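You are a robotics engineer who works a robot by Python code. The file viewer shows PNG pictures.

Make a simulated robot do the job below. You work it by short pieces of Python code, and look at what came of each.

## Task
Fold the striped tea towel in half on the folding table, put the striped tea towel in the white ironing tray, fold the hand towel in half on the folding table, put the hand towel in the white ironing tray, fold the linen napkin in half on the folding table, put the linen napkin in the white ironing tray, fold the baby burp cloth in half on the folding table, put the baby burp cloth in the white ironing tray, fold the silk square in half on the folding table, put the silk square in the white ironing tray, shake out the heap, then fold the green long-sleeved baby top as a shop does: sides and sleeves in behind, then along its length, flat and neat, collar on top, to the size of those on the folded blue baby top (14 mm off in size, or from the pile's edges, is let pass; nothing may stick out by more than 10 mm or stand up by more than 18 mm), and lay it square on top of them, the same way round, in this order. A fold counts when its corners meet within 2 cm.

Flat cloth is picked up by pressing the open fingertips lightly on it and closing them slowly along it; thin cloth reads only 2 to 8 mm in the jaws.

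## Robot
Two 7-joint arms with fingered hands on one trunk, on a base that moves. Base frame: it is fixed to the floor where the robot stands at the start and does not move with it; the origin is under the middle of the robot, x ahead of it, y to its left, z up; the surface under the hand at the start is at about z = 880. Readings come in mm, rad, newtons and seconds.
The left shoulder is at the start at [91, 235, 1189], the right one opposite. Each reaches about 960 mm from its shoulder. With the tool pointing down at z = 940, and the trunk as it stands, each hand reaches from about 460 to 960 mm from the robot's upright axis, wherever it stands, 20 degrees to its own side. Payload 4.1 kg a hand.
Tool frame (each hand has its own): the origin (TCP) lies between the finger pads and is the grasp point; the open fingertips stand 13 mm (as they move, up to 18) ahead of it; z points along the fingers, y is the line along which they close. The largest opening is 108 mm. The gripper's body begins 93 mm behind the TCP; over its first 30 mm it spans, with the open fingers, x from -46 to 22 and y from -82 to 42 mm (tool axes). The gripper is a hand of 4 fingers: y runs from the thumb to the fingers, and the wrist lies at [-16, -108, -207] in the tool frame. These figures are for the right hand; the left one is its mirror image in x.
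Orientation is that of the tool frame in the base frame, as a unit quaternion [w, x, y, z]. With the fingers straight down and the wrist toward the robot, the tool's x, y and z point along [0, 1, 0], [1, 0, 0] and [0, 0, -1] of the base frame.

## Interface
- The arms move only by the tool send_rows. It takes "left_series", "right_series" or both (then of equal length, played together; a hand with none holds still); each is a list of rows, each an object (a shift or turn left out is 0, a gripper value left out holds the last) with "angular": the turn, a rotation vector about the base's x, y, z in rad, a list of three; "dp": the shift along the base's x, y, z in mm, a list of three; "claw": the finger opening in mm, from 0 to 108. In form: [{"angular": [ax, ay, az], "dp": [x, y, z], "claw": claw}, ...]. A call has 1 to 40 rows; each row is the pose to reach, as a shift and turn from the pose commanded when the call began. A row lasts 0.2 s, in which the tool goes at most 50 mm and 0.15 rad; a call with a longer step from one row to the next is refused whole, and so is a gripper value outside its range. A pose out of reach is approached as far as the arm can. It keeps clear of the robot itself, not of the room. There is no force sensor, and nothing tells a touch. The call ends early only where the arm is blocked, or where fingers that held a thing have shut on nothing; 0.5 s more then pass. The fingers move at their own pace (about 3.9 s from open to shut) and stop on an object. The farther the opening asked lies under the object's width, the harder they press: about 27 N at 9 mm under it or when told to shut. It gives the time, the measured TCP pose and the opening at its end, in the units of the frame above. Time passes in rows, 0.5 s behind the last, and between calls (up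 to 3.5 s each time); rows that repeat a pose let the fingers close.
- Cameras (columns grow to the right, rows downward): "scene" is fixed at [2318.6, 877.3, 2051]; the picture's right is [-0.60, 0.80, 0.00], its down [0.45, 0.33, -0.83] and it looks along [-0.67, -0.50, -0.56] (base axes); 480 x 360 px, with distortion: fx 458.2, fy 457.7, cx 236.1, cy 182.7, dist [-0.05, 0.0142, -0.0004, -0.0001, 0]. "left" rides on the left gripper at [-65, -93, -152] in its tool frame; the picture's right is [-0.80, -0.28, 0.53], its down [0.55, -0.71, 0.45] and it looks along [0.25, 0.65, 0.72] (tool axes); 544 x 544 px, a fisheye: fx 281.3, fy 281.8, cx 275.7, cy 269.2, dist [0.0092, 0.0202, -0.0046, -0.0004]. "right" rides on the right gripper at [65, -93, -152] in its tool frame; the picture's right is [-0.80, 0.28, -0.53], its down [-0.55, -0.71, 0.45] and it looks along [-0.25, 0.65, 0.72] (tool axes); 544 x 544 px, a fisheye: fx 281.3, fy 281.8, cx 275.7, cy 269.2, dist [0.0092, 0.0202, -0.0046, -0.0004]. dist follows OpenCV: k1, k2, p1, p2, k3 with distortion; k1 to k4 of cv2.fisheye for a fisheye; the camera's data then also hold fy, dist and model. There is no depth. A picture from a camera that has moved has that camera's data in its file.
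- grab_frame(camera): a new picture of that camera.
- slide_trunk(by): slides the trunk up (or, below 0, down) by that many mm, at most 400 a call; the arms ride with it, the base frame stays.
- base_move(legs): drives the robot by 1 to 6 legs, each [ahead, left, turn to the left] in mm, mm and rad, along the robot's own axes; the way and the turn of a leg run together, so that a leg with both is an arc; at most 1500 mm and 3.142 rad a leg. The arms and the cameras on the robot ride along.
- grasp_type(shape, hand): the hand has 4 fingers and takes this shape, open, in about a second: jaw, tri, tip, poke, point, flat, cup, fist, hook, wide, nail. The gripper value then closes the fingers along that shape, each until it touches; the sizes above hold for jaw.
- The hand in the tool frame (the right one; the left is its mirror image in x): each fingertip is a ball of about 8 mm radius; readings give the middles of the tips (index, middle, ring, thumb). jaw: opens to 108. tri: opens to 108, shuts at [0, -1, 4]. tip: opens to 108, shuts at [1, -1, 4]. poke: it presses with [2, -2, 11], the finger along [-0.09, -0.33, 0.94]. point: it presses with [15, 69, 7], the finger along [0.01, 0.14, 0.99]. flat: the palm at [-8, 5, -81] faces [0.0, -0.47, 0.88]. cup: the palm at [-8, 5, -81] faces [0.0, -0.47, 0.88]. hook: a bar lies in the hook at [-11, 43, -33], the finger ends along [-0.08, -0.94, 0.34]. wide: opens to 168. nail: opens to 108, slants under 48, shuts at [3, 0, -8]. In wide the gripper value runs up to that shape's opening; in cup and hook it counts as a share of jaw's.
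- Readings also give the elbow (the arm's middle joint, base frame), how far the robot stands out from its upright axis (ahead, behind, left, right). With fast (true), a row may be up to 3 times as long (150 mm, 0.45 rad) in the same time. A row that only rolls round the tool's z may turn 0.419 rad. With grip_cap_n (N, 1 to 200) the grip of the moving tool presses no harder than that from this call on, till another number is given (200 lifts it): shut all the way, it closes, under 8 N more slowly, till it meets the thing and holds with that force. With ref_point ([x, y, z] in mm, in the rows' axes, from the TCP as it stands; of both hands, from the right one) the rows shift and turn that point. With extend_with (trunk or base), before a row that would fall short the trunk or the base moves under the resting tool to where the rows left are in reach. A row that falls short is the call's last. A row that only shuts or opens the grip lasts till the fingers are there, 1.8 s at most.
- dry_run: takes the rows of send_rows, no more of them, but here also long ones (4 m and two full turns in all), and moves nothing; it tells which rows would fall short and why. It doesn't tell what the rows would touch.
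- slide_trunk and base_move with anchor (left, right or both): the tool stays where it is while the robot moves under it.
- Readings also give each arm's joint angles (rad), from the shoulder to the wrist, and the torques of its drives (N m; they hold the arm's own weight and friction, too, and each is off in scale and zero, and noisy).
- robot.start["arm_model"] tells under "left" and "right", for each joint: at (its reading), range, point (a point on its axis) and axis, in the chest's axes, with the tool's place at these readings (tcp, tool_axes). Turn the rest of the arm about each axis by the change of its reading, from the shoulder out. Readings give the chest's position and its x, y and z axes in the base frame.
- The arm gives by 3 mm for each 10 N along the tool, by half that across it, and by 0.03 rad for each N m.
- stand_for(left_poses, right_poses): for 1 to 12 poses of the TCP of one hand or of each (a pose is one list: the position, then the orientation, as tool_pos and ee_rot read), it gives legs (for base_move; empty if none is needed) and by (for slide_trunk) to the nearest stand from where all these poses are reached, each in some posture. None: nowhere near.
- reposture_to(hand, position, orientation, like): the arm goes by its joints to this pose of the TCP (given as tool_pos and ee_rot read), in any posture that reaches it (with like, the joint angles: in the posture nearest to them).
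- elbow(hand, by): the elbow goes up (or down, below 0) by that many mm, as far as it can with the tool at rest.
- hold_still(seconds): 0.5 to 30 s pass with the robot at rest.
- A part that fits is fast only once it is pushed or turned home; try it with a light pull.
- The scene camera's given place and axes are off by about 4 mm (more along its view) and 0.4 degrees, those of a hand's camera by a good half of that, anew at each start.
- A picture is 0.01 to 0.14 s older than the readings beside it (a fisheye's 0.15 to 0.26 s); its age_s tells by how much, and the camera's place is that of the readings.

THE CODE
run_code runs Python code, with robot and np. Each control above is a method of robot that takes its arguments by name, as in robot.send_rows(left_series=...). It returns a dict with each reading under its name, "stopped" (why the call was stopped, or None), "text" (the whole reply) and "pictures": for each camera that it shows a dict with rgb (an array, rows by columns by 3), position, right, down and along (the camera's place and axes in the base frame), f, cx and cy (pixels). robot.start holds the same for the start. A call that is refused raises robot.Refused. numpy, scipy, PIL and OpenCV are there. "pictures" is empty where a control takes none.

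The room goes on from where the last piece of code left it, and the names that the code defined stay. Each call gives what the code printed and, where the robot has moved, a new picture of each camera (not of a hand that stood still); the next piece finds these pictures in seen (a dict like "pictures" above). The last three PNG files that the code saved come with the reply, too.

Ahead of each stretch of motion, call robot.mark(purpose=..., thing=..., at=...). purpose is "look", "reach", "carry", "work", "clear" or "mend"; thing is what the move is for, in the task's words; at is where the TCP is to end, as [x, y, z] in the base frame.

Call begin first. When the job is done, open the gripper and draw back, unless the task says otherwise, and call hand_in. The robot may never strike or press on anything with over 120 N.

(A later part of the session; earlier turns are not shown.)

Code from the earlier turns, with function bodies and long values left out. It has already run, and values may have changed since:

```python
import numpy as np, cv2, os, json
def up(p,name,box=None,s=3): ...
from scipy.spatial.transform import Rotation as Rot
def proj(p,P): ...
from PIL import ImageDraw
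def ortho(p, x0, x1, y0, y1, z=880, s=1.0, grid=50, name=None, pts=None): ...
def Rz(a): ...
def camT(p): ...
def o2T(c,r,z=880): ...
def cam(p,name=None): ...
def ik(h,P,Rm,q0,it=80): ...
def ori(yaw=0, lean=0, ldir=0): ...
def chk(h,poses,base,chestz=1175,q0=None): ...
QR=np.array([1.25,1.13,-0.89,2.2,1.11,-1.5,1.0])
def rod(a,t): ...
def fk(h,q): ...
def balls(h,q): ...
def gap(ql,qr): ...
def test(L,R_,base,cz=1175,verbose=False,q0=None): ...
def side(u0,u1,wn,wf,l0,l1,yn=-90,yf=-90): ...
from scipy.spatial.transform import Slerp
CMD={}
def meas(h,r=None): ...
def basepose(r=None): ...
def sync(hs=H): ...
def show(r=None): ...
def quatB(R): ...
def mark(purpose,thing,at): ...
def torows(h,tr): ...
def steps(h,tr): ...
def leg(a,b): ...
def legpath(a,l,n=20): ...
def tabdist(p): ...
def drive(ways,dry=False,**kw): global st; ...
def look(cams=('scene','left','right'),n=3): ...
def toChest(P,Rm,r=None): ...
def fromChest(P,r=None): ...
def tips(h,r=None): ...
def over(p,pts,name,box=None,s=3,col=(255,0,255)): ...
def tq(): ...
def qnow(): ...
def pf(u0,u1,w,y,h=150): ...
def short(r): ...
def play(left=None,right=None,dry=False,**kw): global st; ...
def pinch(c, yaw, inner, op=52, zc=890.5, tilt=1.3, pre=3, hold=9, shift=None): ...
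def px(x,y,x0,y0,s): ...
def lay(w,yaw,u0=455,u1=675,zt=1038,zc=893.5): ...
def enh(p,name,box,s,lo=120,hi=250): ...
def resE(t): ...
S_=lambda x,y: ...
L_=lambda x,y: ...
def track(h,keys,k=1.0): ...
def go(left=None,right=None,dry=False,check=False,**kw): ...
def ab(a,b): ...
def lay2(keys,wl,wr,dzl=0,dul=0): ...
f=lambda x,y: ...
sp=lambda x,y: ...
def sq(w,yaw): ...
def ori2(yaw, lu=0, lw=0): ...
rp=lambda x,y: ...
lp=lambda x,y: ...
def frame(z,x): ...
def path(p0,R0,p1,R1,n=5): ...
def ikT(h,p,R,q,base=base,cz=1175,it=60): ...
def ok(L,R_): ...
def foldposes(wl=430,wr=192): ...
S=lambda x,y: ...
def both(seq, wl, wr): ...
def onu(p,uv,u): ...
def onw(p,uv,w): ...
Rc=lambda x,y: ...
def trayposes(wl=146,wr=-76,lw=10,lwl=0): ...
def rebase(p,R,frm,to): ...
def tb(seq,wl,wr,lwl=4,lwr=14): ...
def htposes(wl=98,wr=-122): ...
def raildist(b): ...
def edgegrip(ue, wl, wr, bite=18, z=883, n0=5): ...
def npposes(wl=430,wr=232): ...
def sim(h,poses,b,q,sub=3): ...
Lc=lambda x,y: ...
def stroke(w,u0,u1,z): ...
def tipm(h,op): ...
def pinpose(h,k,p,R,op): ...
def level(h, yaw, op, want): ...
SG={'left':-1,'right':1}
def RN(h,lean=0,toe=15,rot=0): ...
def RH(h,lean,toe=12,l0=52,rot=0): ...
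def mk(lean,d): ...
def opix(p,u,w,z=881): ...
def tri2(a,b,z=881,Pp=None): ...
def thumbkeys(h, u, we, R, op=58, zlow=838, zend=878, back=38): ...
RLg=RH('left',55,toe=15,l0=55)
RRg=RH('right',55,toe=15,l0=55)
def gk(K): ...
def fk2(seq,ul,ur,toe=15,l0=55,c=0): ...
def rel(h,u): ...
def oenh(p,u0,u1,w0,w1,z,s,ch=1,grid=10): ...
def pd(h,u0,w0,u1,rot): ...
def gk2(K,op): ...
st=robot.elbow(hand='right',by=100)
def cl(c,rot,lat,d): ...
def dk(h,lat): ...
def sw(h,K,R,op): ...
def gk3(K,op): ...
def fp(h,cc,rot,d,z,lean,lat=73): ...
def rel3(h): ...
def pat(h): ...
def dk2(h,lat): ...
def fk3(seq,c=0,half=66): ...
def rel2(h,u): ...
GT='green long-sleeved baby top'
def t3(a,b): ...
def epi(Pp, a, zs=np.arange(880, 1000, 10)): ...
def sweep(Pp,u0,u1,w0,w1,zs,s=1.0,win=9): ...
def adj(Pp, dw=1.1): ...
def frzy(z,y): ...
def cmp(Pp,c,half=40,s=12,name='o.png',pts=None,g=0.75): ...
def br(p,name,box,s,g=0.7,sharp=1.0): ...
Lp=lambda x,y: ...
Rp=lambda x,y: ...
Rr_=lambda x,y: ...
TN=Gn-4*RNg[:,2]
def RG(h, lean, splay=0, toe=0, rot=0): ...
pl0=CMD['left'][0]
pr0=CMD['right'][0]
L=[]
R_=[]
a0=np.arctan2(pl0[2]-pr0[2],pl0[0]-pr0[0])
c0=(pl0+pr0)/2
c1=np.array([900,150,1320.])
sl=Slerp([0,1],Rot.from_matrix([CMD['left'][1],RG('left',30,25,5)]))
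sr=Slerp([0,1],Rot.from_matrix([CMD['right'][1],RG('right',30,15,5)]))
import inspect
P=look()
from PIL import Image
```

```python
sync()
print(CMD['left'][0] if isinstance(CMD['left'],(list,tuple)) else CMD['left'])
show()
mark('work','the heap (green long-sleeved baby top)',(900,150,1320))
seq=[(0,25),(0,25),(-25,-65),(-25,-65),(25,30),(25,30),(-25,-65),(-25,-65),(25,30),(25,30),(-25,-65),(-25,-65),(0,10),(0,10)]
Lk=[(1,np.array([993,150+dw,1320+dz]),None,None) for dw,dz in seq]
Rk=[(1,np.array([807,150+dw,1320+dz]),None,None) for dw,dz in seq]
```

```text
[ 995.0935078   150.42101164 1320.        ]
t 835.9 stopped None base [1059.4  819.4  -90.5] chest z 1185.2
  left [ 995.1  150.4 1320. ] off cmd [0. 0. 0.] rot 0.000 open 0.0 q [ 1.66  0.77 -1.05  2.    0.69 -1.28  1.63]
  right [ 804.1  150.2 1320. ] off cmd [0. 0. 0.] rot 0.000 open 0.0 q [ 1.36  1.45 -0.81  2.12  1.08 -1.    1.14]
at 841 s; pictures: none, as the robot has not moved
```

```python
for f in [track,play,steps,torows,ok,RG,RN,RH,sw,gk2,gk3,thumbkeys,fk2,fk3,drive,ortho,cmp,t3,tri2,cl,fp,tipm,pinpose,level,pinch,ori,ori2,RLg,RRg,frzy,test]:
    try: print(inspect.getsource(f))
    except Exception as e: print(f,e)
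r=go(Lk,Rk,fast=True,grip_cap_n=22,check=False)
show()
```

```text
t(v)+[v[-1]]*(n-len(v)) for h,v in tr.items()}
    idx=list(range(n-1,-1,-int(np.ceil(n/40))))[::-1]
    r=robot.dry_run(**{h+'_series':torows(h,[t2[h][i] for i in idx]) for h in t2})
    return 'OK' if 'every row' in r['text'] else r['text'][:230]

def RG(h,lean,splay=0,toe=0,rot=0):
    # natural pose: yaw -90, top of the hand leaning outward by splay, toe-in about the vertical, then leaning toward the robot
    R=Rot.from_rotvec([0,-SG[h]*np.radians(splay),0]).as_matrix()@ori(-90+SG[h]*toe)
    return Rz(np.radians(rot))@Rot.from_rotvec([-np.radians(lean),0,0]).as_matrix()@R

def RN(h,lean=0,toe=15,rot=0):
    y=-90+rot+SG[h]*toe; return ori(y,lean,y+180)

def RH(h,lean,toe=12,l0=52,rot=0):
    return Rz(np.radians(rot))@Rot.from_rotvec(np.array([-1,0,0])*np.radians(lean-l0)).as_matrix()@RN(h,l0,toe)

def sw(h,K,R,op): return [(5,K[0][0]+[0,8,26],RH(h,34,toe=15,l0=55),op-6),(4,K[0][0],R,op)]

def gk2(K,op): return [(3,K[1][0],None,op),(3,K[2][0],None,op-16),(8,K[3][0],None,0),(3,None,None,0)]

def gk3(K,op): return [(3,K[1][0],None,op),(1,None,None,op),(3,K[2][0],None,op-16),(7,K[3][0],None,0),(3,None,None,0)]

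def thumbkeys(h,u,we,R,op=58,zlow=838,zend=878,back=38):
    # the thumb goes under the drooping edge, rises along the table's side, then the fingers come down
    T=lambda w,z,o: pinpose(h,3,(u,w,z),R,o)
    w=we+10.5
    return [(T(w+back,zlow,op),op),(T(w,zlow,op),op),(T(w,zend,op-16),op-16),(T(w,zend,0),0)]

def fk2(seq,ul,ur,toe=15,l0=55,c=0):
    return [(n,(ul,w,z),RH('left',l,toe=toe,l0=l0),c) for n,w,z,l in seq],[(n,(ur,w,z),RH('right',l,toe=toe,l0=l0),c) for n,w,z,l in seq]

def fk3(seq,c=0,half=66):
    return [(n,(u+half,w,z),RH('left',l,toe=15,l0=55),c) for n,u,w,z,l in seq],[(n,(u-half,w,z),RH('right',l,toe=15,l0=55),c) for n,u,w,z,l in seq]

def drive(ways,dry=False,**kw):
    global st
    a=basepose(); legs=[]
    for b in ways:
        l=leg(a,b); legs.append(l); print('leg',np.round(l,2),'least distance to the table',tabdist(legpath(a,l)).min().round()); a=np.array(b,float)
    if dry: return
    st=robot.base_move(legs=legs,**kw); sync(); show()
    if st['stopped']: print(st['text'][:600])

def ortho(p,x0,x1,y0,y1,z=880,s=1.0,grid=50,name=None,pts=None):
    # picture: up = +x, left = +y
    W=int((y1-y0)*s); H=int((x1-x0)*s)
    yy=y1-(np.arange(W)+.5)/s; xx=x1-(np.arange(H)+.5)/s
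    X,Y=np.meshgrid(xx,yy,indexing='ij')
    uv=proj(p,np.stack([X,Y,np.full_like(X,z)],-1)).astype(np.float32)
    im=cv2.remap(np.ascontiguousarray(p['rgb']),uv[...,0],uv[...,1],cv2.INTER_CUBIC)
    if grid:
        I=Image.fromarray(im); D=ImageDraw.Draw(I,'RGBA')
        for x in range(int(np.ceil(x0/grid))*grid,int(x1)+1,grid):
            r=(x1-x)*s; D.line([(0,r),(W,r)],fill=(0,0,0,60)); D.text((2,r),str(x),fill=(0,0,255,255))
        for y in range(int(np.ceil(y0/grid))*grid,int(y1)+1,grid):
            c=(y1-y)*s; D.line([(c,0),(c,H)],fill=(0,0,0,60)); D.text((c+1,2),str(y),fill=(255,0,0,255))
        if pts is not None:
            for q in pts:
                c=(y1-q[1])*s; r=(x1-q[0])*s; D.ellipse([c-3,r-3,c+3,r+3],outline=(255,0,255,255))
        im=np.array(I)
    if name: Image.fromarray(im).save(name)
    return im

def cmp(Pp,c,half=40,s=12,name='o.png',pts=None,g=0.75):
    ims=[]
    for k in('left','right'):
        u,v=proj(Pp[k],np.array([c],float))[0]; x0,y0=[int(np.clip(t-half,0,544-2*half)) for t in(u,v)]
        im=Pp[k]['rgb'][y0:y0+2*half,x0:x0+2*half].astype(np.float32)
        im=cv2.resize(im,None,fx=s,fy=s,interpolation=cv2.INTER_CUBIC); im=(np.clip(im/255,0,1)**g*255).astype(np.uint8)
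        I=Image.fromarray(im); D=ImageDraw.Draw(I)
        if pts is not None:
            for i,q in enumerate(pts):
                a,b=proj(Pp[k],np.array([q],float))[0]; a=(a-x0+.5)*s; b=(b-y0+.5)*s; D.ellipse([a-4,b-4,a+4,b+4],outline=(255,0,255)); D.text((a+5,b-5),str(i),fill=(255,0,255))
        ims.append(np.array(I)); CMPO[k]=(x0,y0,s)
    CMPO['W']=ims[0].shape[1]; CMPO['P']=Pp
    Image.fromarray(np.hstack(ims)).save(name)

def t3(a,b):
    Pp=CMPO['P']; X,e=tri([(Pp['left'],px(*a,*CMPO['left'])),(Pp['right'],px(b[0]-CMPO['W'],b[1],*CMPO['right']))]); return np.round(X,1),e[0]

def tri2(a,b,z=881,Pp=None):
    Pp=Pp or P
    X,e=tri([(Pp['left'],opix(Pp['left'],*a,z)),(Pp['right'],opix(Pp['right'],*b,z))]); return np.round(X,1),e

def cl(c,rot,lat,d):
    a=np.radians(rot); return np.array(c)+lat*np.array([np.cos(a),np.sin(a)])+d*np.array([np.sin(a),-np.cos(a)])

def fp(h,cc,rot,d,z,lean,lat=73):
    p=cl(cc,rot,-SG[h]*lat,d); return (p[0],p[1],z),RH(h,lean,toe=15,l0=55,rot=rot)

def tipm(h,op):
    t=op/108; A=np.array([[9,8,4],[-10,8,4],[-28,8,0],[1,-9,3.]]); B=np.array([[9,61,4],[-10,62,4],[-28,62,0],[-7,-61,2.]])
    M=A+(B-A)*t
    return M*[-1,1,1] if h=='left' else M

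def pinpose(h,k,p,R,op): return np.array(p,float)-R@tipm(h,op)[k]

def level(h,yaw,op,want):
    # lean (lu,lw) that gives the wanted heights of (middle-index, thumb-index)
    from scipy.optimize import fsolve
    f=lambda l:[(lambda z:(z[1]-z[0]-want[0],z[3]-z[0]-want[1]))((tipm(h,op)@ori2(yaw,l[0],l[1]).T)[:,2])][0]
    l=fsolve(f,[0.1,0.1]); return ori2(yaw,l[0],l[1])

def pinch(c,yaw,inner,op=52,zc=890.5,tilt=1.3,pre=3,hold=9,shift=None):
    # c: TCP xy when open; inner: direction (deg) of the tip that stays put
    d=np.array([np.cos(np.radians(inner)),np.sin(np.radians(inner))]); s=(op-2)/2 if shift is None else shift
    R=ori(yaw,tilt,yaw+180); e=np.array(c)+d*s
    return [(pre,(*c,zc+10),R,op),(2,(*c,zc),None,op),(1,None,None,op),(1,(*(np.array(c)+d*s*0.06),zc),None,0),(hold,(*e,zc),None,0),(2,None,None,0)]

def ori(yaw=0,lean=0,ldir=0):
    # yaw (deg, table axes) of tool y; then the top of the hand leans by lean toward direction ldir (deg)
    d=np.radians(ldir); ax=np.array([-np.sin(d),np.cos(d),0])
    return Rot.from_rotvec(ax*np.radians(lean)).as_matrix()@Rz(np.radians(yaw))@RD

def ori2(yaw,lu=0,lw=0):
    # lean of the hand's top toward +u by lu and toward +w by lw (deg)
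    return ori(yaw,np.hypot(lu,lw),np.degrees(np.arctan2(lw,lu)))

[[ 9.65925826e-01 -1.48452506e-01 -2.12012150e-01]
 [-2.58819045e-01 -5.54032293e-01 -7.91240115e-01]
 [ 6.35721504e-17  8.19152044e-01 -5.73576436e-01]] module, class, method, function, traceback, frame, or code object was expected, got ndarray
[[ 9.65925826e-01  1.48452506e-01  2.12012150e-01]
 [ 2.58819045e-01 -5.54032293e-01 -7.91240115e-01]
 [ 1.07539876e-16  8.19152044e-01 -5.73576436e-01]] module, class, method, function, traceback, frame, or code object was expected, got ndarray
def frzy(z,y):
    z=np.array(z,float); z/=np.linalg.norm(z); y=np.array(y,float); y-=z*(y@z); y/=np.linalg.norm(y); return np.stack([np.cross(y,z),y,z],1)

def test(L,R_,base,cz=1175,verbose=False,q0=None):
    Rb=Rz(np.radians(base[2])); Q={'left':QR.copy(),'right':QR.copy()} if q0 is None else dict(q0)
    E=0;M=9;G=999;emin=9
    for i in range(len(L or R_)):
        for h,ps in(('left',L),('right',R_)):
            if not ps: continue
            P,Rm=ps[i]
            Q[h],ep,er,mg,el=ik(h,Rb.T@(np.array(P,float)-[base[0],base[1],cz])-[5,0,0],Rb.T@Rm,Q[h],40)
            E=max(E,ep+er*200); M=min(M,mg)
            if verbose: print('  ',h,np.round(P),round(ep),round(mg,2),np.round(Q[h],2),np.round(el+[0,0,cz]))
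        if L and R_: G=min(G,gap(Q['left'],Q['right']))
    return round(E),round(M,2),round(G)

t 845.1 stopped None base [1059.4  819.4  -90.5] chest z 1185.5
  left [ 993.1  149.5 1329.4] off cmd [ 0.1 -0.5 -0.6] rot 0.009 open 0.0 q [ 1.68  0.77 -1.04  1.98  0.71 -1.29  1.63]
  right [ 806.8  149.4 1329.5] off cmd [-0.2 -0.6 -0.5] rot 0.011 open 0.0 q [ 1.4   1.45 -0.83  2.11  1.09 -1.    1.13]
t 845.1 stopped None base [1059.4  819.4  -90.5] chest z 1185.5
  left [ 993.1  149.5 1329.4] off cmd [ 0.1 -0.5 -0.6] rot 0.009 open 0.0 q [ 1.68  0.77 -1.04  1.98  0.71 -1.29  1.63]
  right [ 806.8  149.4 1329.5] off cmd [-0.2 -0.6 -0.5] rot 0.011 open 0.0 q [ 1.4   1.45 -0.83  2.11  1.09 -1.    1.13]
at 845 s; pictures: scene, right, left
```

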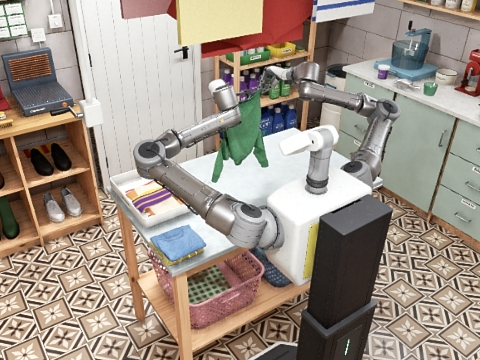

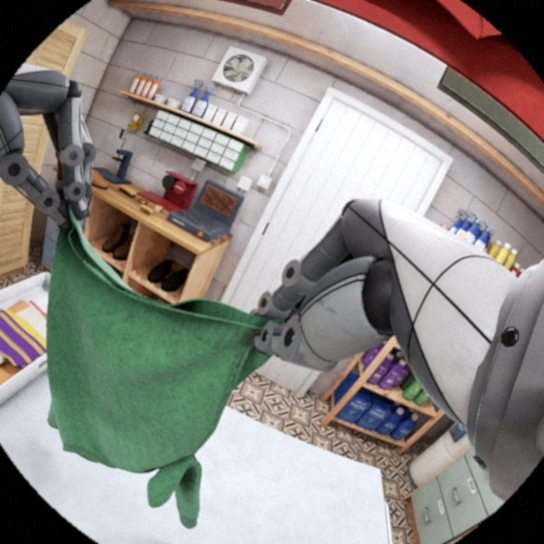

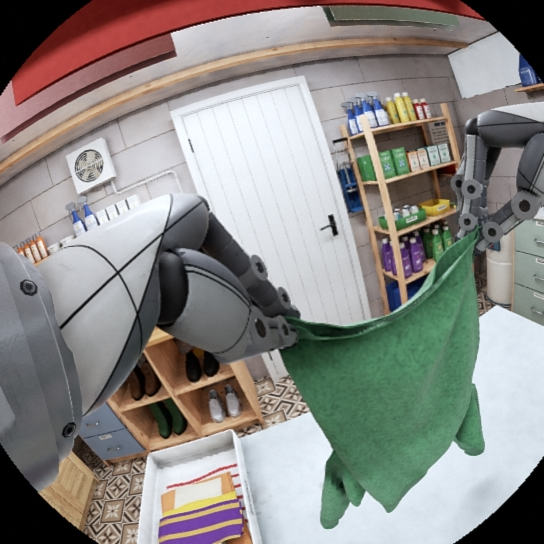

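```python
P=look(n=5)
Image.fromarray(P['scene']['rgb'][70:200,180:300]).resize((1080,1170),Image.LANCZOS).save('s.png')
a=P['left']['rgb'][360:544,300:510]; Image.fromarray(((a/255.)**0.75*255).astype(np.uint8)).resize((1260,1104),Image.LANCZOS).save('l.png')
a=P['right']['rgb'][360:544,30:240]; Image.fromarray(((a/255.)**0.75*255).astype(np.uint8)).resize((1260,1104),Image.LANCZOS).save('r.png')
```

```text
at 852 s; pictures: s.png, l.png, r.png
```

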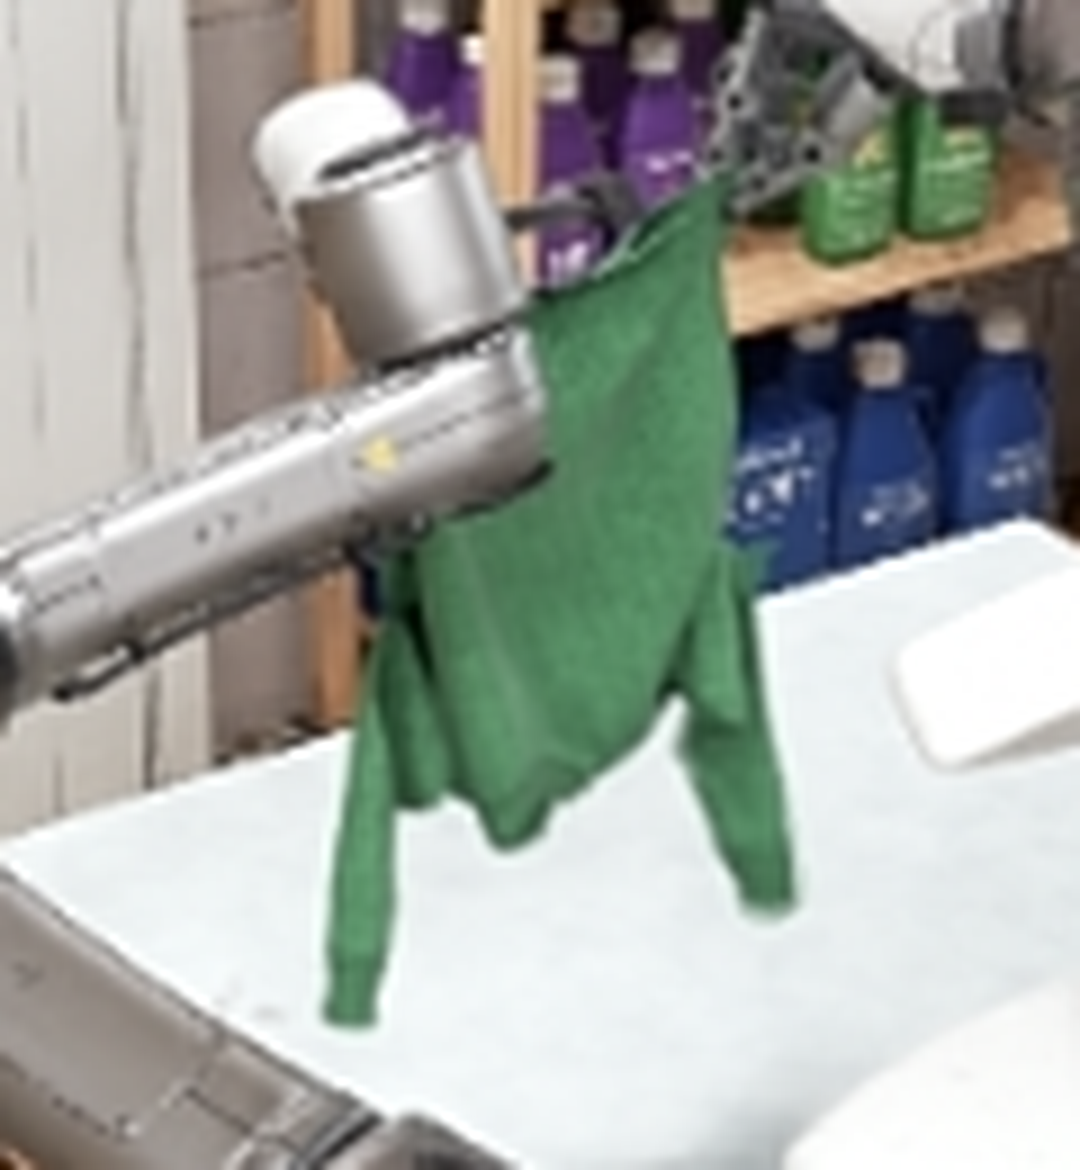

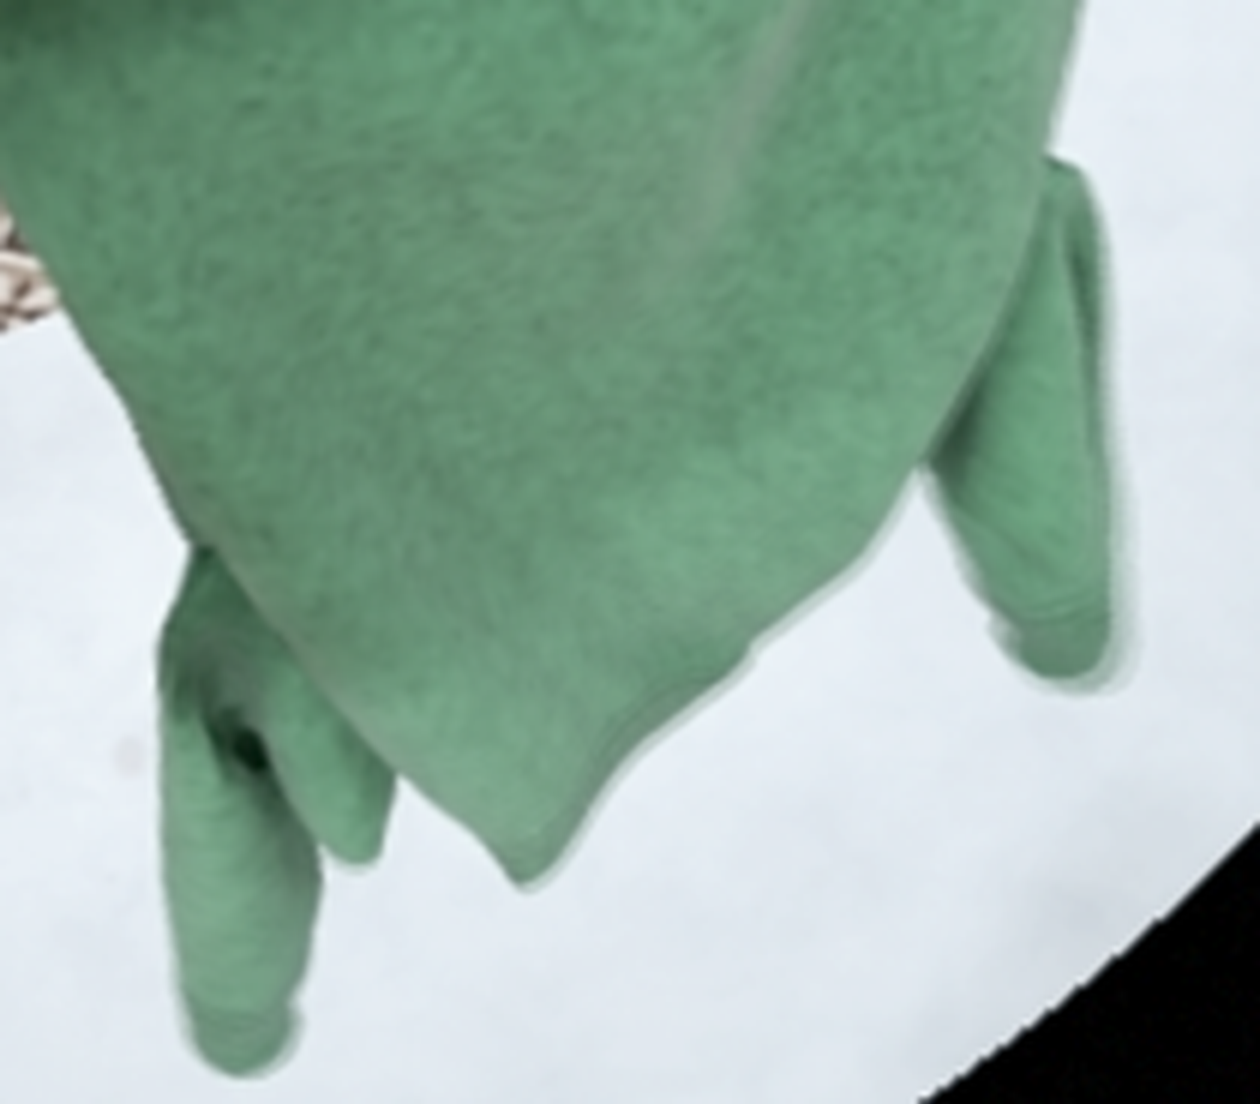

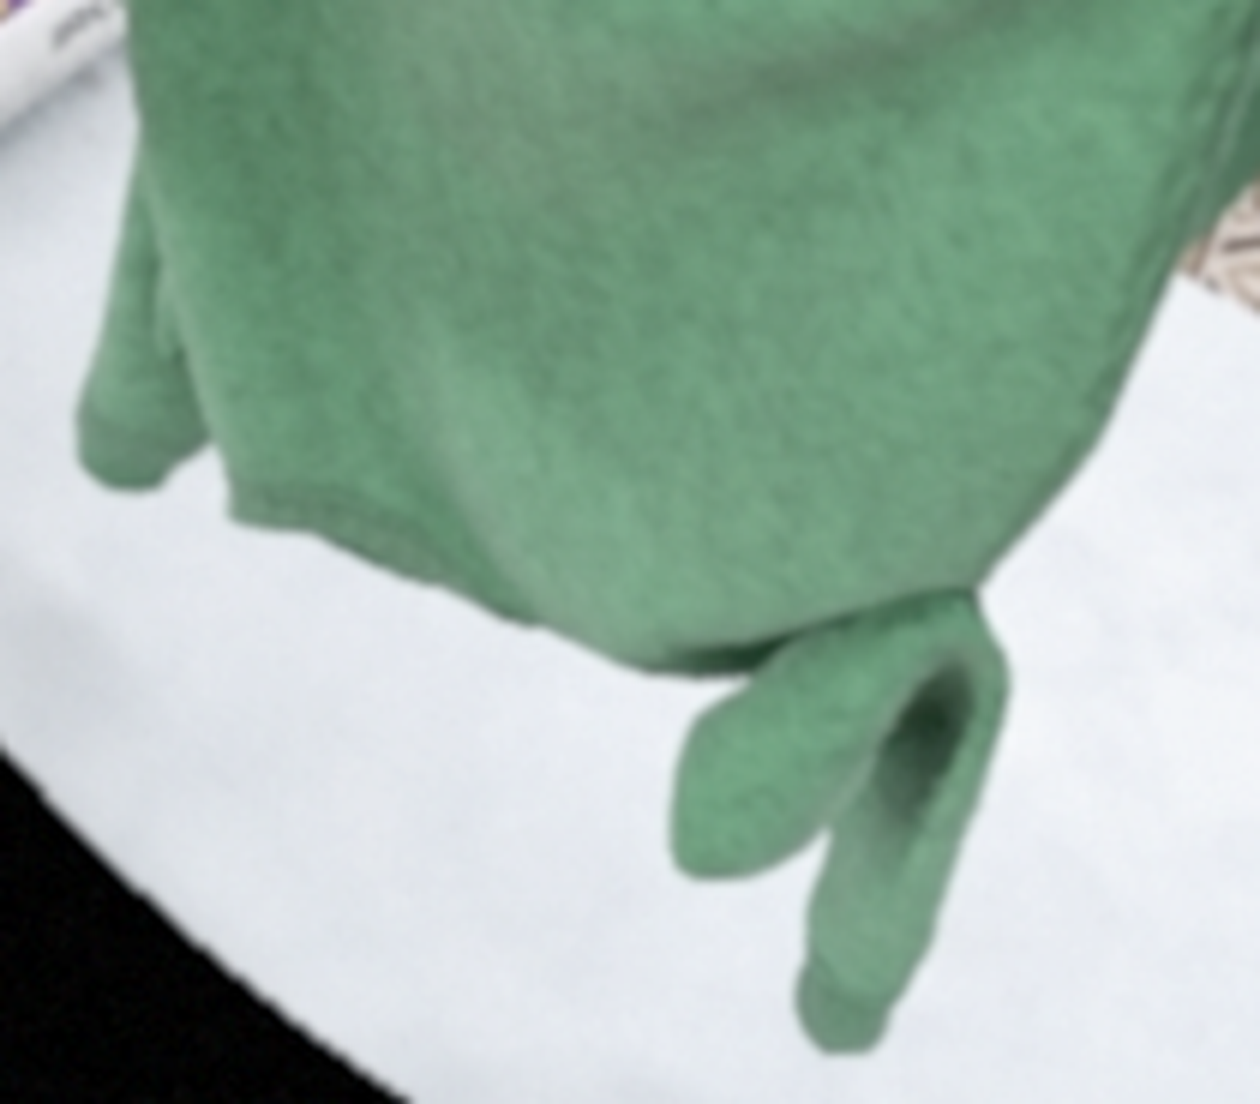

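```python
P=look(n=1)
cmp(P,(905,150,1050),half=60,s=8,name='o.png',g=0.8)
def orthow(p,u0,u1,z0,z1,w,s=3,grid=50):
    uu=u1-(np.arange(int((u1-u0)*s))+.5)/s; zz=z1-(np.arange(int((z1-z0)*s))+.5)/s
    Z,U=np.meshgrid(zz,uu,indexing='ij')
    uv=proj(p,np.stack([U,np.full_like(U,w),Z],-1)).astype(np.float32)
    im=cv2.remap(np.ascontiguousarray(p['rgb']),uv[...,0],uv[...,1],cv2.INTER_CUBIC)
    I=Image.fromarray(im); D=ImageDraw.Draw(I,'RGBA')
    for u in range(int(np.ceil(u0/grid))*grid,int(u1)+1,grid):
        c=(u1-u)*s; D.line([(c,0),(c,im.shape[0])],fill=(0,0,0,60)); D.text((c+1,2),str(u),fill=(255,0,0,255))
    for z in range(int(np.ceil(z0/grid))*grid,int(z1)+1,grid):
        r=(z1-z)*s; D.line([(0,r),(im.shape[1],r)],fill=(0,0,0,60)); D.text((2,r),str(z),fill=(0,0,255,255))
    return np.array(I)
Image.fromarray(np.hstack([orthow(P[k],740,1060,880,1350,150,2) for k in('left','right','scene')])).save('w.png')
```

```text
at 852 s; pictures: o.png, w.png
```

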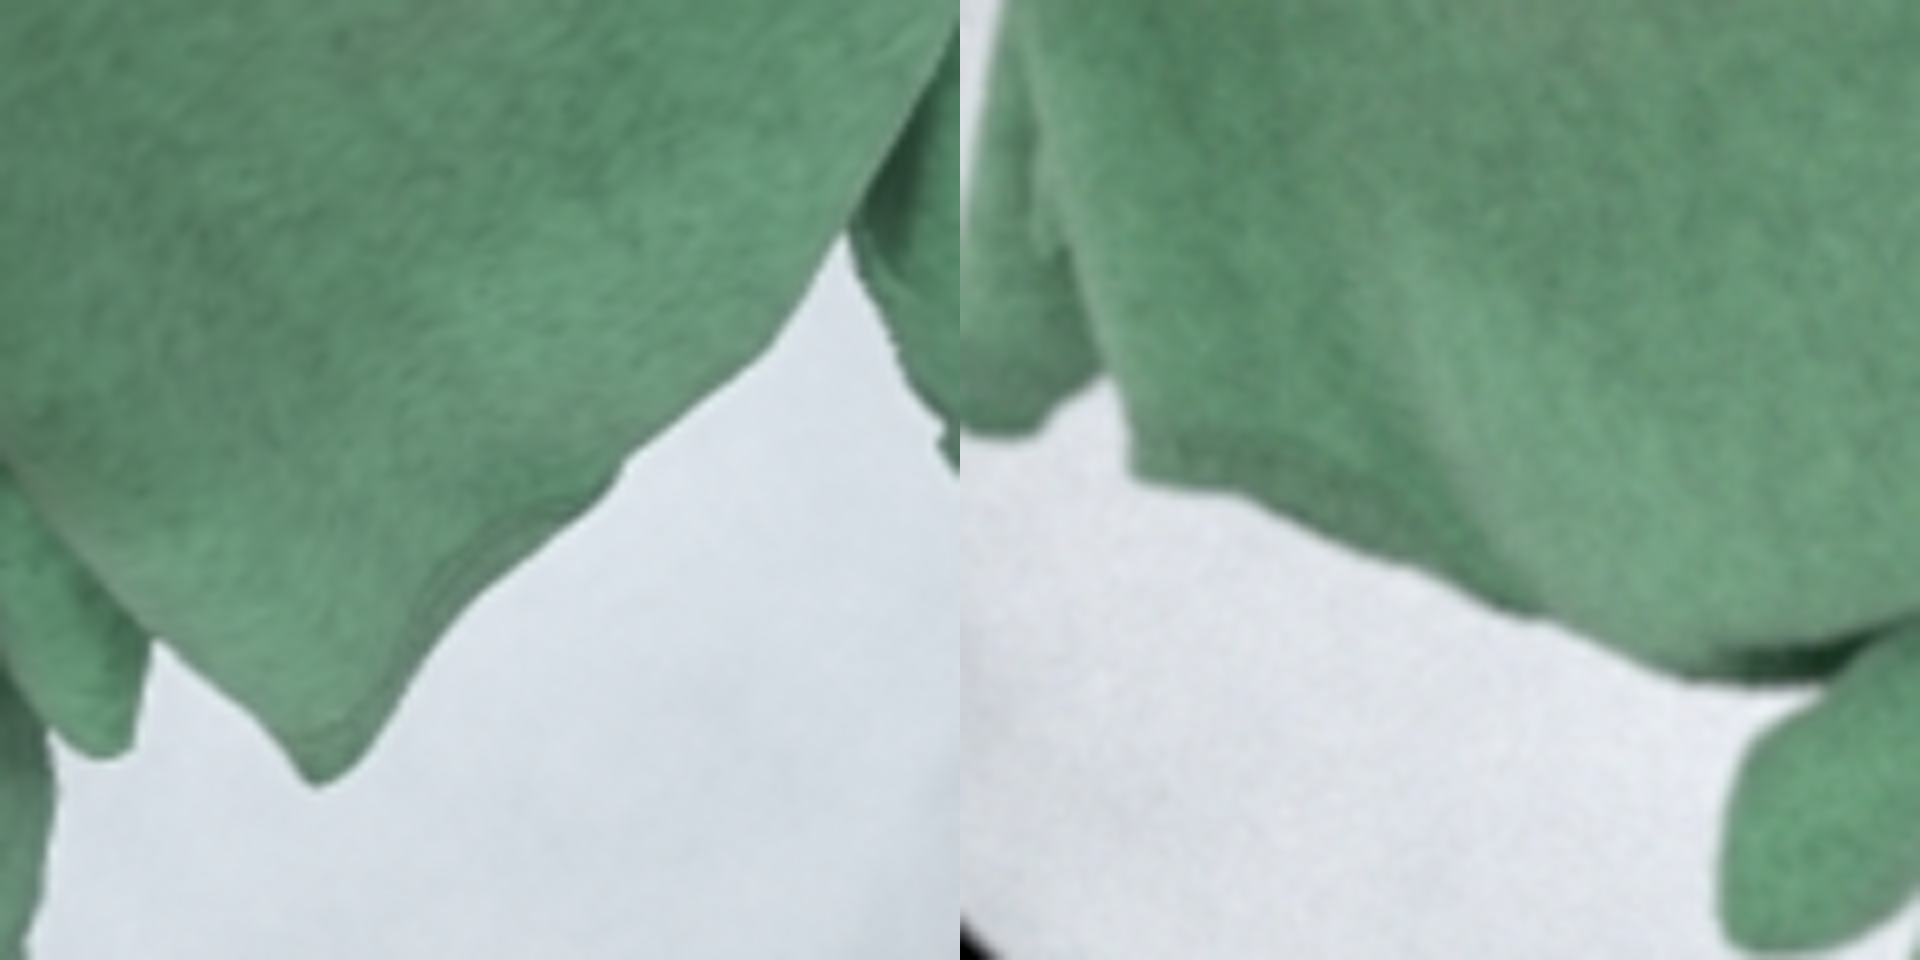

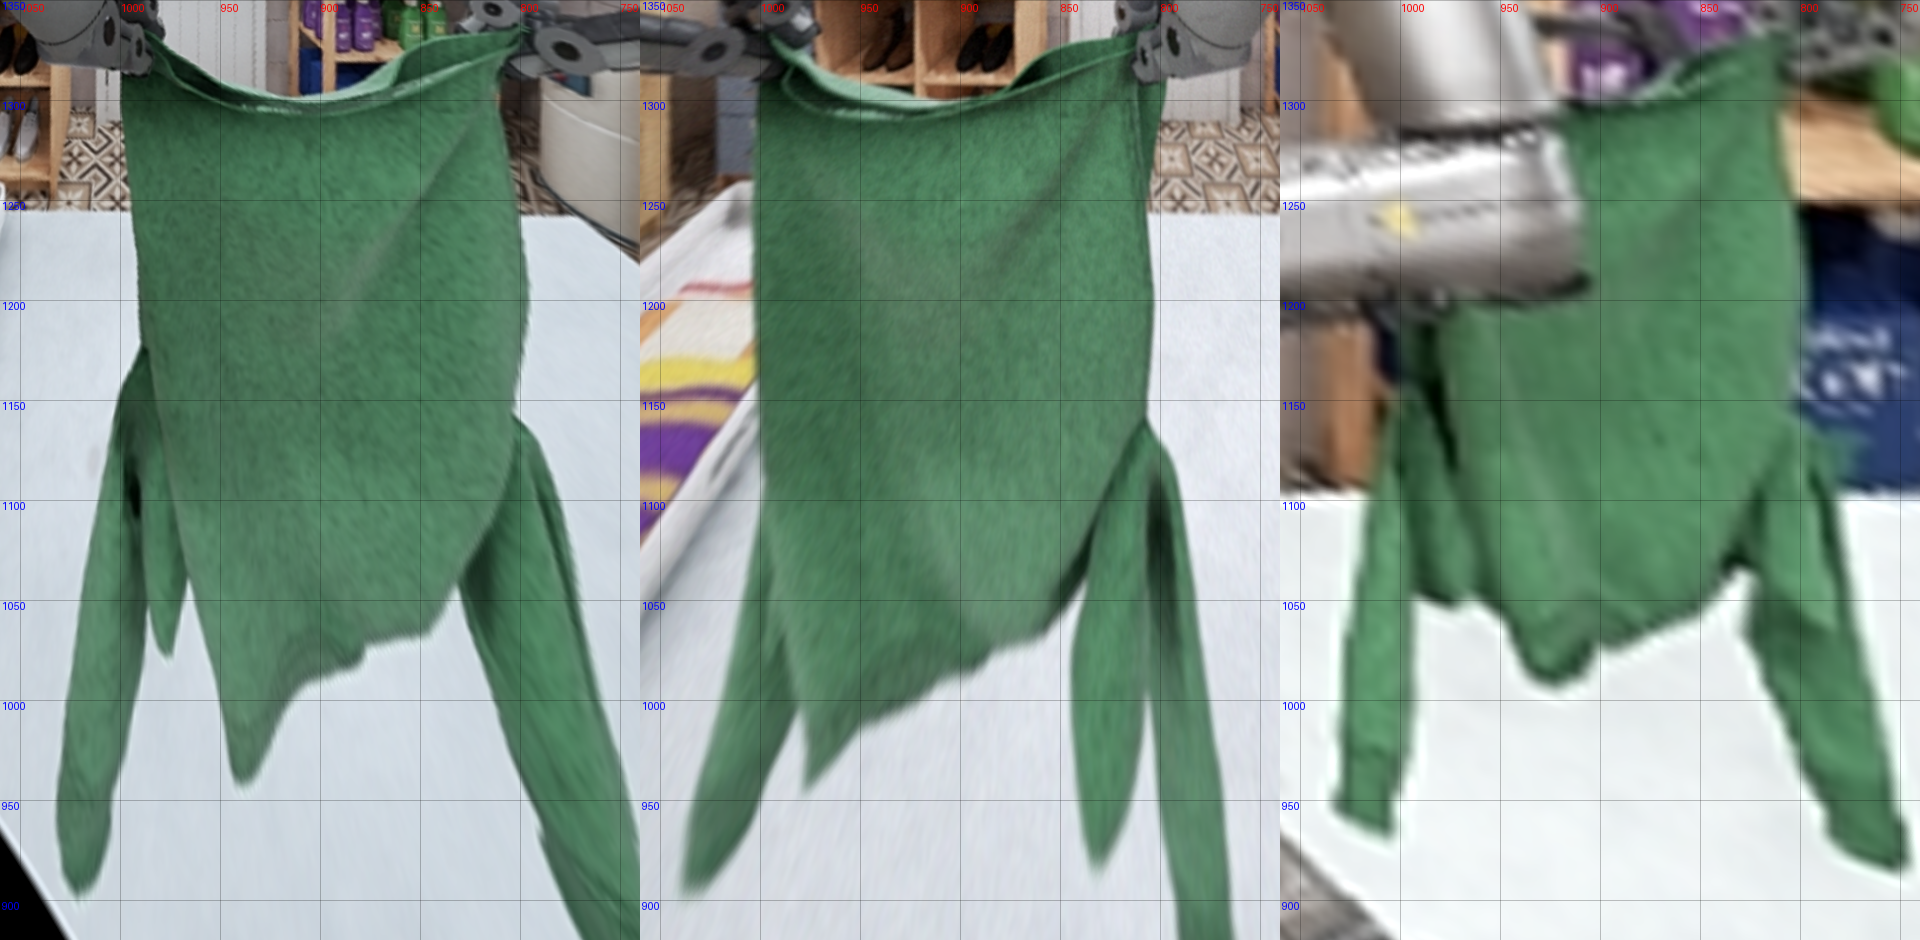

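```python
def qnow(): return {h:np.array(st[h+'_joint angles']) for h in('left','right')}
def chain(h,poses,base,cz=1185,q0=None,n=4):
    q=QR.copy() if q0 is None else q0.copy(); Rb=Rz(np.radians(base[2])); out=[]; prev=None
    for p,R in poses:
        seg=[(p,R)] if prev is None else path(prev[0],prev[1],p,R,n)
        for pp,RR in seg:
            q,ep,er,mg,el=ik(h,Rb.T@(np.array(pp,float)-[base[0],base[1],cz])-[5,0,0],Rb.T@RR,q,60)
        out.append((q.copy(),ep+er*200,mg,Rb@el+[base[0],base[1],cz])); prev=(p,R)
    return out
base0=(0,0,-90)
for ahead in(520,620,720,820):
    for lat in(-150,0,150,300):
        res=chain('left',[((lat,-ahead,905),ori(y)) for y in range(-90,31,15)],base0)
        best=max([y for y,r in zip(range(-90,31,15),res) if r[1]<3] or [-999])
        res2=chain('left',[((lat,-ahead,905),RN('left',45,-(y+90))) for y in range(-90,31,15)],base0)
        best2=max([y for y,r in zip(range(-90,31,15),res2) if r[1]<3] or [-999])
        print(ahead,lat,'upright max yaw',best,' lean45 max yaw',best2)
```

```text
520 -150 upright max yaw 15  lean45 max yaw -60
520 0 upright max yaw 15  lean45 max yaw -45
520 150 upright max yaw 15  lean45 max yaw -15
520 300 upright max yaw -15  lean45 max yaw 15
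620 -150 upright max yaw 0  lean45 max yaw -60
620 0 upright max yaw 30  lean45 max yaw -30
620 150 upright max yaw 30  lean45 max yaw -15
620 300 upright max yaw 30  lean45 max yaw 30
720 -150 upright max yaw -45  lean45 max yaw -60
720 0 upright max yaw 0  lean45 max yaw -30
720 150 upright max yaw 30  lean45 max yaw -15
720 300 upright max yaw 30  lean45 max yaw 0
820 -150 upright max yaw -90  lean45 max yaw -75
820 0 upright max yaw -45  lean45 max yaw -45
820 150 upright max yaw -15  lean45 max yaw -30
820 300 upright max yaw 0  lean45 max yaw -15
at 852 s; pictures: none, as the robot has not moved
```

```python
def pair(c,z,phi,yl,yr,lean,half=97,sl=25,sr=10,zl=0):
    a=np.radians(phi); d=np.array([np.cos(a),np.sin(a)])
    pl=np.r_[np.array(c)+half*d,z+zl]; pr=np.r_[np.array(c)-half*d,z]
    return (pl,RG('left',lean[0],sl,0,yl)),(pr,RG('right',lean[1],sr,0,yr))
def test2(LR,base,cz=1185,q0=None,n=4):
    q0=q0 or qnow()
    a=chain('left',[x[0] for x in LR],base,cz,q0['left'],n); b=chain('right',[x[1] for x in LR],base,cz,q0['right'],n)
    for x,l,r in zip(LR,a,b):
        print(np.round(x[0][0]),np.round(x[1][0]),'err',round(l[1]),round(r[1]),'mg',round(l[2],2),round(r[2],2),'gap',round(gap(l[0],r[0])),'elb',np.round(l[3]),np.round(r[3]))
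    return {'left':a[-1][0],'right':b[-1][0]}
B1=(940,992,-90)
bp=basepose()
start=tuple(rebase(CMD[h][0],CMD[h][1],bp,B1) for h in('left','right'))
LR=[start,
    pair((700,315),1320,45,30,45,(25,25)),
    pair((640,300),1270,80,50,80,(15,20)),
    pair((690,312),1175,92,62,90,(10,15)),
    pair((830,345),1045,100,80,98,(0,5)),
    pair((960,374),935,102,90,102,(-5,0)),
    pair((1000,383),908,102,92,102,(-10,-5))]
for cz in(1185,1250): 
    print(cz); qe=test2(LR,B1,cz)
```

```text
1185
[ 879.  322. 1330.] [ 693.  321. 1330.] err 0 0 mg 0.54 0.42 gap 124 elb [1303.  555. 1301.] [ 384.  718. 1293.]
[ 769.  384. 1320.] [ 631.  246. 1320.] err 0 0 mg 0.28 0.78 gap 142 elb [1113.  599. 1439.] [ 439.  643. 1289.]
[ 657.  396. 1270.] [ 623.  204. 1270.] err 0 67 mg 0.26 0.02 gap -8 elb [ 937.  670. 1410.] [ 570.  562. 1311.]
[ 687.  409. 1175.] [ 693.  215. 1175.] err 0 42 mg 0.21 0.02 gap -44 elb [ 937.  663. 1401.] [ 611.  539. 1273.]
[ 813.  441. 1045.] [ 847.  249. 1045.] err 0 0 mg 0.08 0.25 gap -38 elb [ 867.  797. 1432.] [ 672.  522. 1199.]
[940. 469. 935.] [980. 279. 935.] err 30 0 mg 0.02 0.45 gap 5 elb [ 847.  797. 1398.] [ 752.  528. 1146.]
[980. 478. 908.] [1020.  288.  908.] err 36 0 mg 0.02 0.47 gap 5 elb [ 850.  782. 1392.] [ 807.  538. 1149.]
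1250
[ 879.  322. 1330.] [ 693.  321. 1330.] err 0 0 mg 0.47 0.34 gap 124 elb [1311.  550. 1325.] [ 372.  728. 1331.]
[ 769.  384. 1320.] [ 631.  246. 1320.] err 0 0 mg 0.25 0.78 gap 142 elb [1111.  579. 1471.] [ 418.  658. 1325.]
[ 657.  396. 1270.] [ 623.  204. 1270.] err 0 54 mg 0.27 0.04 gap -48 elb [ 941.  649. 1450.] [ 581.  555. 1367.]
[ 687.  409. 1175.] [ 693.  215. 1175.] err 0 34 mg 0.11 0.06 gap -61 elb [ 935.  642. 1430.] [ 627.  533. 1325.]
[ 813.  441. 1045.] [ 847.  249. 1045.] err 6 1 mg 0.02 0.05 gap -24 elb [ 846.  788. 1456.] [ 756.  524. 1288.]
[940. 469. 935.] [980. 279. 935.] err 93 1 mg 0.02 0.34 gap -38 elb [ 852.  768. 1450.] [ 799.  539. 1197.]
[980. 478. 908.] [1020.  288.  908.] err 102 9 mg 0.02 0.4 gap -22 elb [ 854.  754. 1441.] [ 819.  548. 1183.]
at 852 s; pictures: none, as the robot has not moved
```

```python
import itertools
def ev(LR,base,cz=1185,n=3):
    q0=qnow()
    a=chain('left',[x[0] for x in LR],base,cz,q0['left'],n); b=chain('right',[x[1] for x in LR],base,cz,q0['right'],n)
    return max(max(l[1],r[1]) for l,r in zip(a,b)),min(min(l[2],r[2]) for l,r in zip(a,b)),[round(gap(l[0],r[0])) for l,r in zip(a,b)]
for B in[(900,992,-90),(800,992,-75),(700,992,-60)]:
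  start=tuple(rebase(CMD[h][0],CMD[h][1],bp,B) for h in('left','right'))
  for yl,yr in[(30,0),(30,40),(50,20),(50,60),(70,60),(70,90)]:
    LR=[start,
        pair((650,300),1270,75,yl*.6,yr*.8,(20,15)),
        pair((690,312),1175,90,yl*.8,yr,(15,10)),
        pair((830,345),1045,100,yl,yr,(5,5)),
        pair((1000,383),908,102,yl,yr,(0,0))]
    e,m,g=ev(LR,B); print(B,yl,yr,'err',round(e),'mg',round(m,2),g)
```

```text
(900, 992, -90) 30 0 err 0 mg 0.07 [124, 46, 39, 43, 68]
(900, 992, -90) 30 40 err 0 mg 0.07 [124, 97, 85, 76, 79]
(900, 992, -90) 50 20 err 8 mg 0.02 [124, 63, 31, 38, 67]
(900, 992, -90) 50 60 err 8 mg 0.02 [124, 73, 40, 80, 108]
(900, 992, -90) 70 60 err 158 mg 0.02 [124, 47, 7, 45, 68]
(900, 992, -90) 70 90 err 158 mg 0.02 [124, -41, -57, -7, -43]
(800, 992, -75) 30 0 err 0 mg 0.16 [124, 46, 54, 65, 75]
(800, 992, -75) 30 40 err 0 mg 0.16 [124, 97, 85, 76, 79]
(800, 992, -75) 50 20 err 0 mg 0.14 [124, 68, 64, 65, 81]
(800, 992, -75) 50 60 err 0 mg 0.14 [124, 133, 112, 110, 108]
(800, 992, -75) 70 60 err 39 mg 0.02 [124, 113, 79, 86, 101]
(800, 992, -75) 70 90 err 39 mg 0.02 [124, 99, 39, 82, 117]
(700, 992, -60) 30 0 err 0 mg 0.36 [124, 46, 54, 65, 75]
(700, 992, -60) 30 40 err 0 mg 0.36 [124, 97, 85, 76, 79]
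(700, 992, -60) 50 20 err 0 mg 0.27 [124, 68, 64, 72, 83]
(700, 992, -60) 50 60 err 0 mg 0.27 [124, 133, 127, 110, 108]
(700, 992, -60) 70 60 err 0 mg 0.09 [124, 125, 115, 98, 101]
(700, 992, -60) 70 90 err 0 mg 0.09 [124, 159, 114, 132, 132]
at 852 s; pictures: none, as the robot has not moved
```

```python
for B in[(1000,985,-90),(1040,985,-90),(960,985,-90)]:
  start=tuple(rebase(CMD[h][0],CMD[h][1],bp,B) for h in('left','right'))
  for yl,yr,ll in[(45,45,0),(45,60,0),(55,60,0),(45,50,12),(55,55,12)]:
    LR=[start,
        pair((660,300),1270,70,yl*.4,yr*.8,(25,15)),
        pair((690,312),1175,88,yl*.6,yr,(20,10)),
        pair((830,345),1045,100,yl*.85,yr,(10+ll/2,5)),
        pair((1000,383),908,102,yl,yr,(ll,0))]
    e,m,g=ev(LR,B); print(B,yl,yr,ll,'err',round(e),'mg',round(m,2),g)
  # far corner fold with the right hand
  for ln in(40,50):
    res=chain('right',[((1020,288,908),RG('right',0,10,0,50)),((1020,310,935),RG('right',10,0,0,0))]+[((1005,350,905),RN('right',ln,y)) for y in(-15,-30,-45,-60,-75)],B)
    print('  lean',ln,[(round(r[1]),round(r[2],2)) for r in res])
```

```text
(1000, 985, -90) 45 45 0 err 1 mg 0.02 [124, 70, 34, 70, 90]
(1000, 985, -90) 45 60 0 err 1 mg 0.02 [124, 28, -2, 70, 107]
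(1000, 985, -90) 55 60 0 err 72 mg 0.02 [124, 19, -16, 53, 102]
(1000, 985, -90) 45 50 12 err 60 mg 0.02 [124, 64, 24, 72, 110]
(1000, 985, -90) 55 55 12 err 122 mg 0.02 [124, 40, -1, 51, 115]
  lean 40 [(0, np.float64(0.95)), (0, np.float64(0.43)), (0, np.float64(0.36)), (0, np.float64(0.3)), (0, np.float64(0.16)), (0, np.float64(0.04)), (80, np.float64(0.02))]
  lean 50 [(0, np.float64(0.95)), (0, np.float64(0.43)), (0, np.float64(0.44)), (0, np.float64(0.35)), (0, np.float64(0.18)), (0, np.float64(0.04)), (87, np.float64(0.02))]
(1040, 985, -90) 45 45 0 err 7 mg 0.02 [124, 37, 4, 57, 90]
(1040, 985, -90) 45 60 0 err 12 mg 0.02 [124, -42, -28, 44, 88]
(1040, 985, -90) 55 60 0 err 75 mg 0.02 [124, -51, -36, 27, 71]
(1040, 985, -90) 45 50 12 err 59 mg 0.02 [124, 20, -9, 54, 109]
(1040, 985, -90) 55 55 12 err 117 mg 0.02 [124, -24, -37, 34, 105]
  lean 40 [(0, np.float64(0.91)), (0, np.float64(0.45)), (0, np.float64(0.39)), (0, np.float64(0.33)), (0, np.float64(0.22)), (0, np.float64(0.09)), (41, np.float64(0.02))]
  lean 50 [(0, np.float64(0.91)), (0, np.float64(0.45)), (0, np.float64(0.47)), (0, np.float64(0.38)), (0, np.float64(0.25)), (0, np.float64(0.1)), (42, np.float64(0.02))]
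(960, 985, -90) 45 45 0 err 0 mg 0.04 [124, 96, 56, 83, 90]
(960, 985, -90) 45 60 0 err 0 mg 0.04 [124, 74, 31, 86, 107]
(960, 985, -90) 55 60 0 err 63 mg 0.02 [124, 65, 17, 69, 108]
(960, 985, -90) 45 50 12 err 54 mg 0.02 [124, 93, 53, 88, 109]
(960, 985, -90) 55 55 12 err 121 mg 0.02 [124, 78, 29, 67, 121]
  lean 40 [(0, np.float64(0.91)), (0, np.float64(0.42)), (0, np.float64(0.34)), (0, np.float64(0.26)), (0, np.float64(0.11)), (27, np.float64(0.02)), (114, np.float64(0.02))]
  lean 50 [(0, np.float64(0.91)), (0, np.float64(0.42)), (0, np.float64(0.41)), (0, np.float64(0.28)), (0, np.float64(0.12)), (31, np.float64(0.02)), (122, np.float64(0.02))]
at 852 s; pictures: none, as the robot has not moved
```

```python
B=(900,985,-90)
start=tuple(rebase(CMD[h][0],CMD[h][1],bp,B) for h in('left','right'))
for yl,sl,ll in[(50,10,0),(60,5,-5),(60,10,-10),(70,0,-10)]:
    LR=[start,
        pair((620,295),1315,55,20,30,(25,20)),
        pair((640,300),1255,78,30,45,(20,12),sl=22),
        pair((715,316),1175,92,38,50,(12,8),sl=20),
        pair((850,348),1045,100,yl*.85,55,(ll/2+3,3),sl=(sl+20)/2),
        pair((1010,383),908,102,yl,60,(ll,0),sl=sl)]
    print(yl,sl,ll); test2(LR,B,n=3)
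```

```text
50 10 0
[ 839.  315. 1330.] [ 653.  314. 1330.] err 0 0 mg 0.54 0.42 gap 124 elb [1263.  548. 1301.] [ 344.  711. 1293.]
[ 676.  374. 1315.] [ 564.  216. 1315.] err 0 0 mg 0.28 0.86 gap 133 elb [1049.  560. 1375.] [ 398.  641. 1301.]
[ 660.  395. 1255.] [ 620.  205. 1255.] err 0 0 mg 0.28 0.66 gap 56 elb [1001.  594. 1408.] [ 452.  591. 1290.]
[ 712.  413. 1175.] [ 718.  219. 1175.] err 0 0 mg 0.3 0.79 gap 53 elb [1026.  585. 1410.] [ 464.  576. 1251.]
[ 833.  444. 1045.] [ 867.  252. 1045.] err 0 0 mg 0.12 0.97 gap 71 elb [1129.  536. 1338.] [ 520.  543. 1194.]
[990. 478. 908.] [1030.  288.  908.] err 0 0 mg 0.08 0.77 gap 81 elb [1271.  540. 1183.] [ 647.  522. 1127.]
60 5 -5
[ 839.  315. 1330.] [ 653.  314. 1330.] err 0 0 mg 0.54 0.42 gap 124 elb [1263.  548. 1301.] [ 344.  711. 1293.]
[ 676.  374. 1315.] [ 564.  216. 1315.] err 0 0 mg 0.28 0.86 gap 133 elb [1049.  560. 1375.] [ 398.  641. 1301.]
[ 660.  395. 1255.] [ 620.  205. 1255.] err 0 0 mg 0.28 0.66 gap 56 elb [1001.  594. 1408.] [ 452.  591. 1290.]
[ 712.  413. 1175.] [ 718.  219. 1175.] err 0 0 mg 0.3 0.79 gap 53 elb [1026.  585. 1410.] [ 464.  576. 1251.]
[ 833.  444. 1045.] [ 867.  252. 1045.] err 0 0 mg 0.06 0.97 gap 52 elb [1113.  539. 1346.] [ 520.  543. 1194.]
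[990. 478. 908.] [1030.  288.  908.] err 0 0 mg 0.03 0.77 gap 52 elb [1268.  539. 1173.] [ 647.  522. 1127.]
60 10 -10
[ 839.  315. 1330.] [ 653.  314. 1330.] err 0 0 mg 0.54 0.42 gap 124 elb [1263.  548. 1301.] [ 344.  711. 1293.]
[ 676.  374. 1315.] [ 564.  216. 1315.] err 0 0 mg 0.28 0.86 gap 133 elb [1049.  560. 1375.] [ 398.  641. 1301.]
[ 660.  395. 1255.] [ 620.  205. 1255.] err 0 0 mg 0.28 0.66 gap 56 elb [1001.  594. 1408.] [ 452.  591. 1290.]
[ 712.  413. 1175.] [ 718.  219. 1175.] err 0 0 mg 0.3 0.79 gap 53 elb [1026.  585. 1410.] [ 464.  576. 1251.]
[ 833.  444. 1045.] [ 867.  252. 1045.] err 0 0 mg 0.05 0.97 gap 61 elb [1134.  526. 1306.] [ 520.  543. 1194.]
[990. 478. 908.] [1030.  288.  908.] err 0 0 mg 0.05 0.77 gap 62 elb [1297.  555. 1141.] [ 647.  522. 1127.]
70 0 -10
[ 839.  315. 1330.] [ 653.  314. 1330.] err 0 0 mg 0.54 0.42 gap 124 elb [1263.  548. 1301.] [ 344.  711. 1293.]
[ 676.  374. 1315.] [ 564.  216. 1315.] err 0 0 mg 0.28 0.86 gap 133 elb [1049.  560. 1375.] [ 398.  641. 1301.]
[ 660.  395. 1255.] [ 620.  205. 1255.] err 0 0 mg 0.28 0.66 gap 56 elb [1001.  594. 1408.] [ 452.  591. 1290.]
[ 712.  413. 1175.] [ 718.  219. 1175.] err 0 0 mg 0.3 0.79 gap 53 elb [1026.  585. 1410.] [ 464.  576. 1251.]
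[ 833.  444. 1045.] [ 867.  252. 1045.] err 0 0 mg 0.14 0.97 gap 37 elb [ 984.  671. 1489.] [ 520.  543. 1194.]
[990. 478. 908.] [1030.  288.  908.] err 1 0 mg 0.03 0.77 gap 35 elb [ 984.  633. 1451.] [ 647.  522. 1127.]
at 852 s; pictures: none, as the robot has not moved
```

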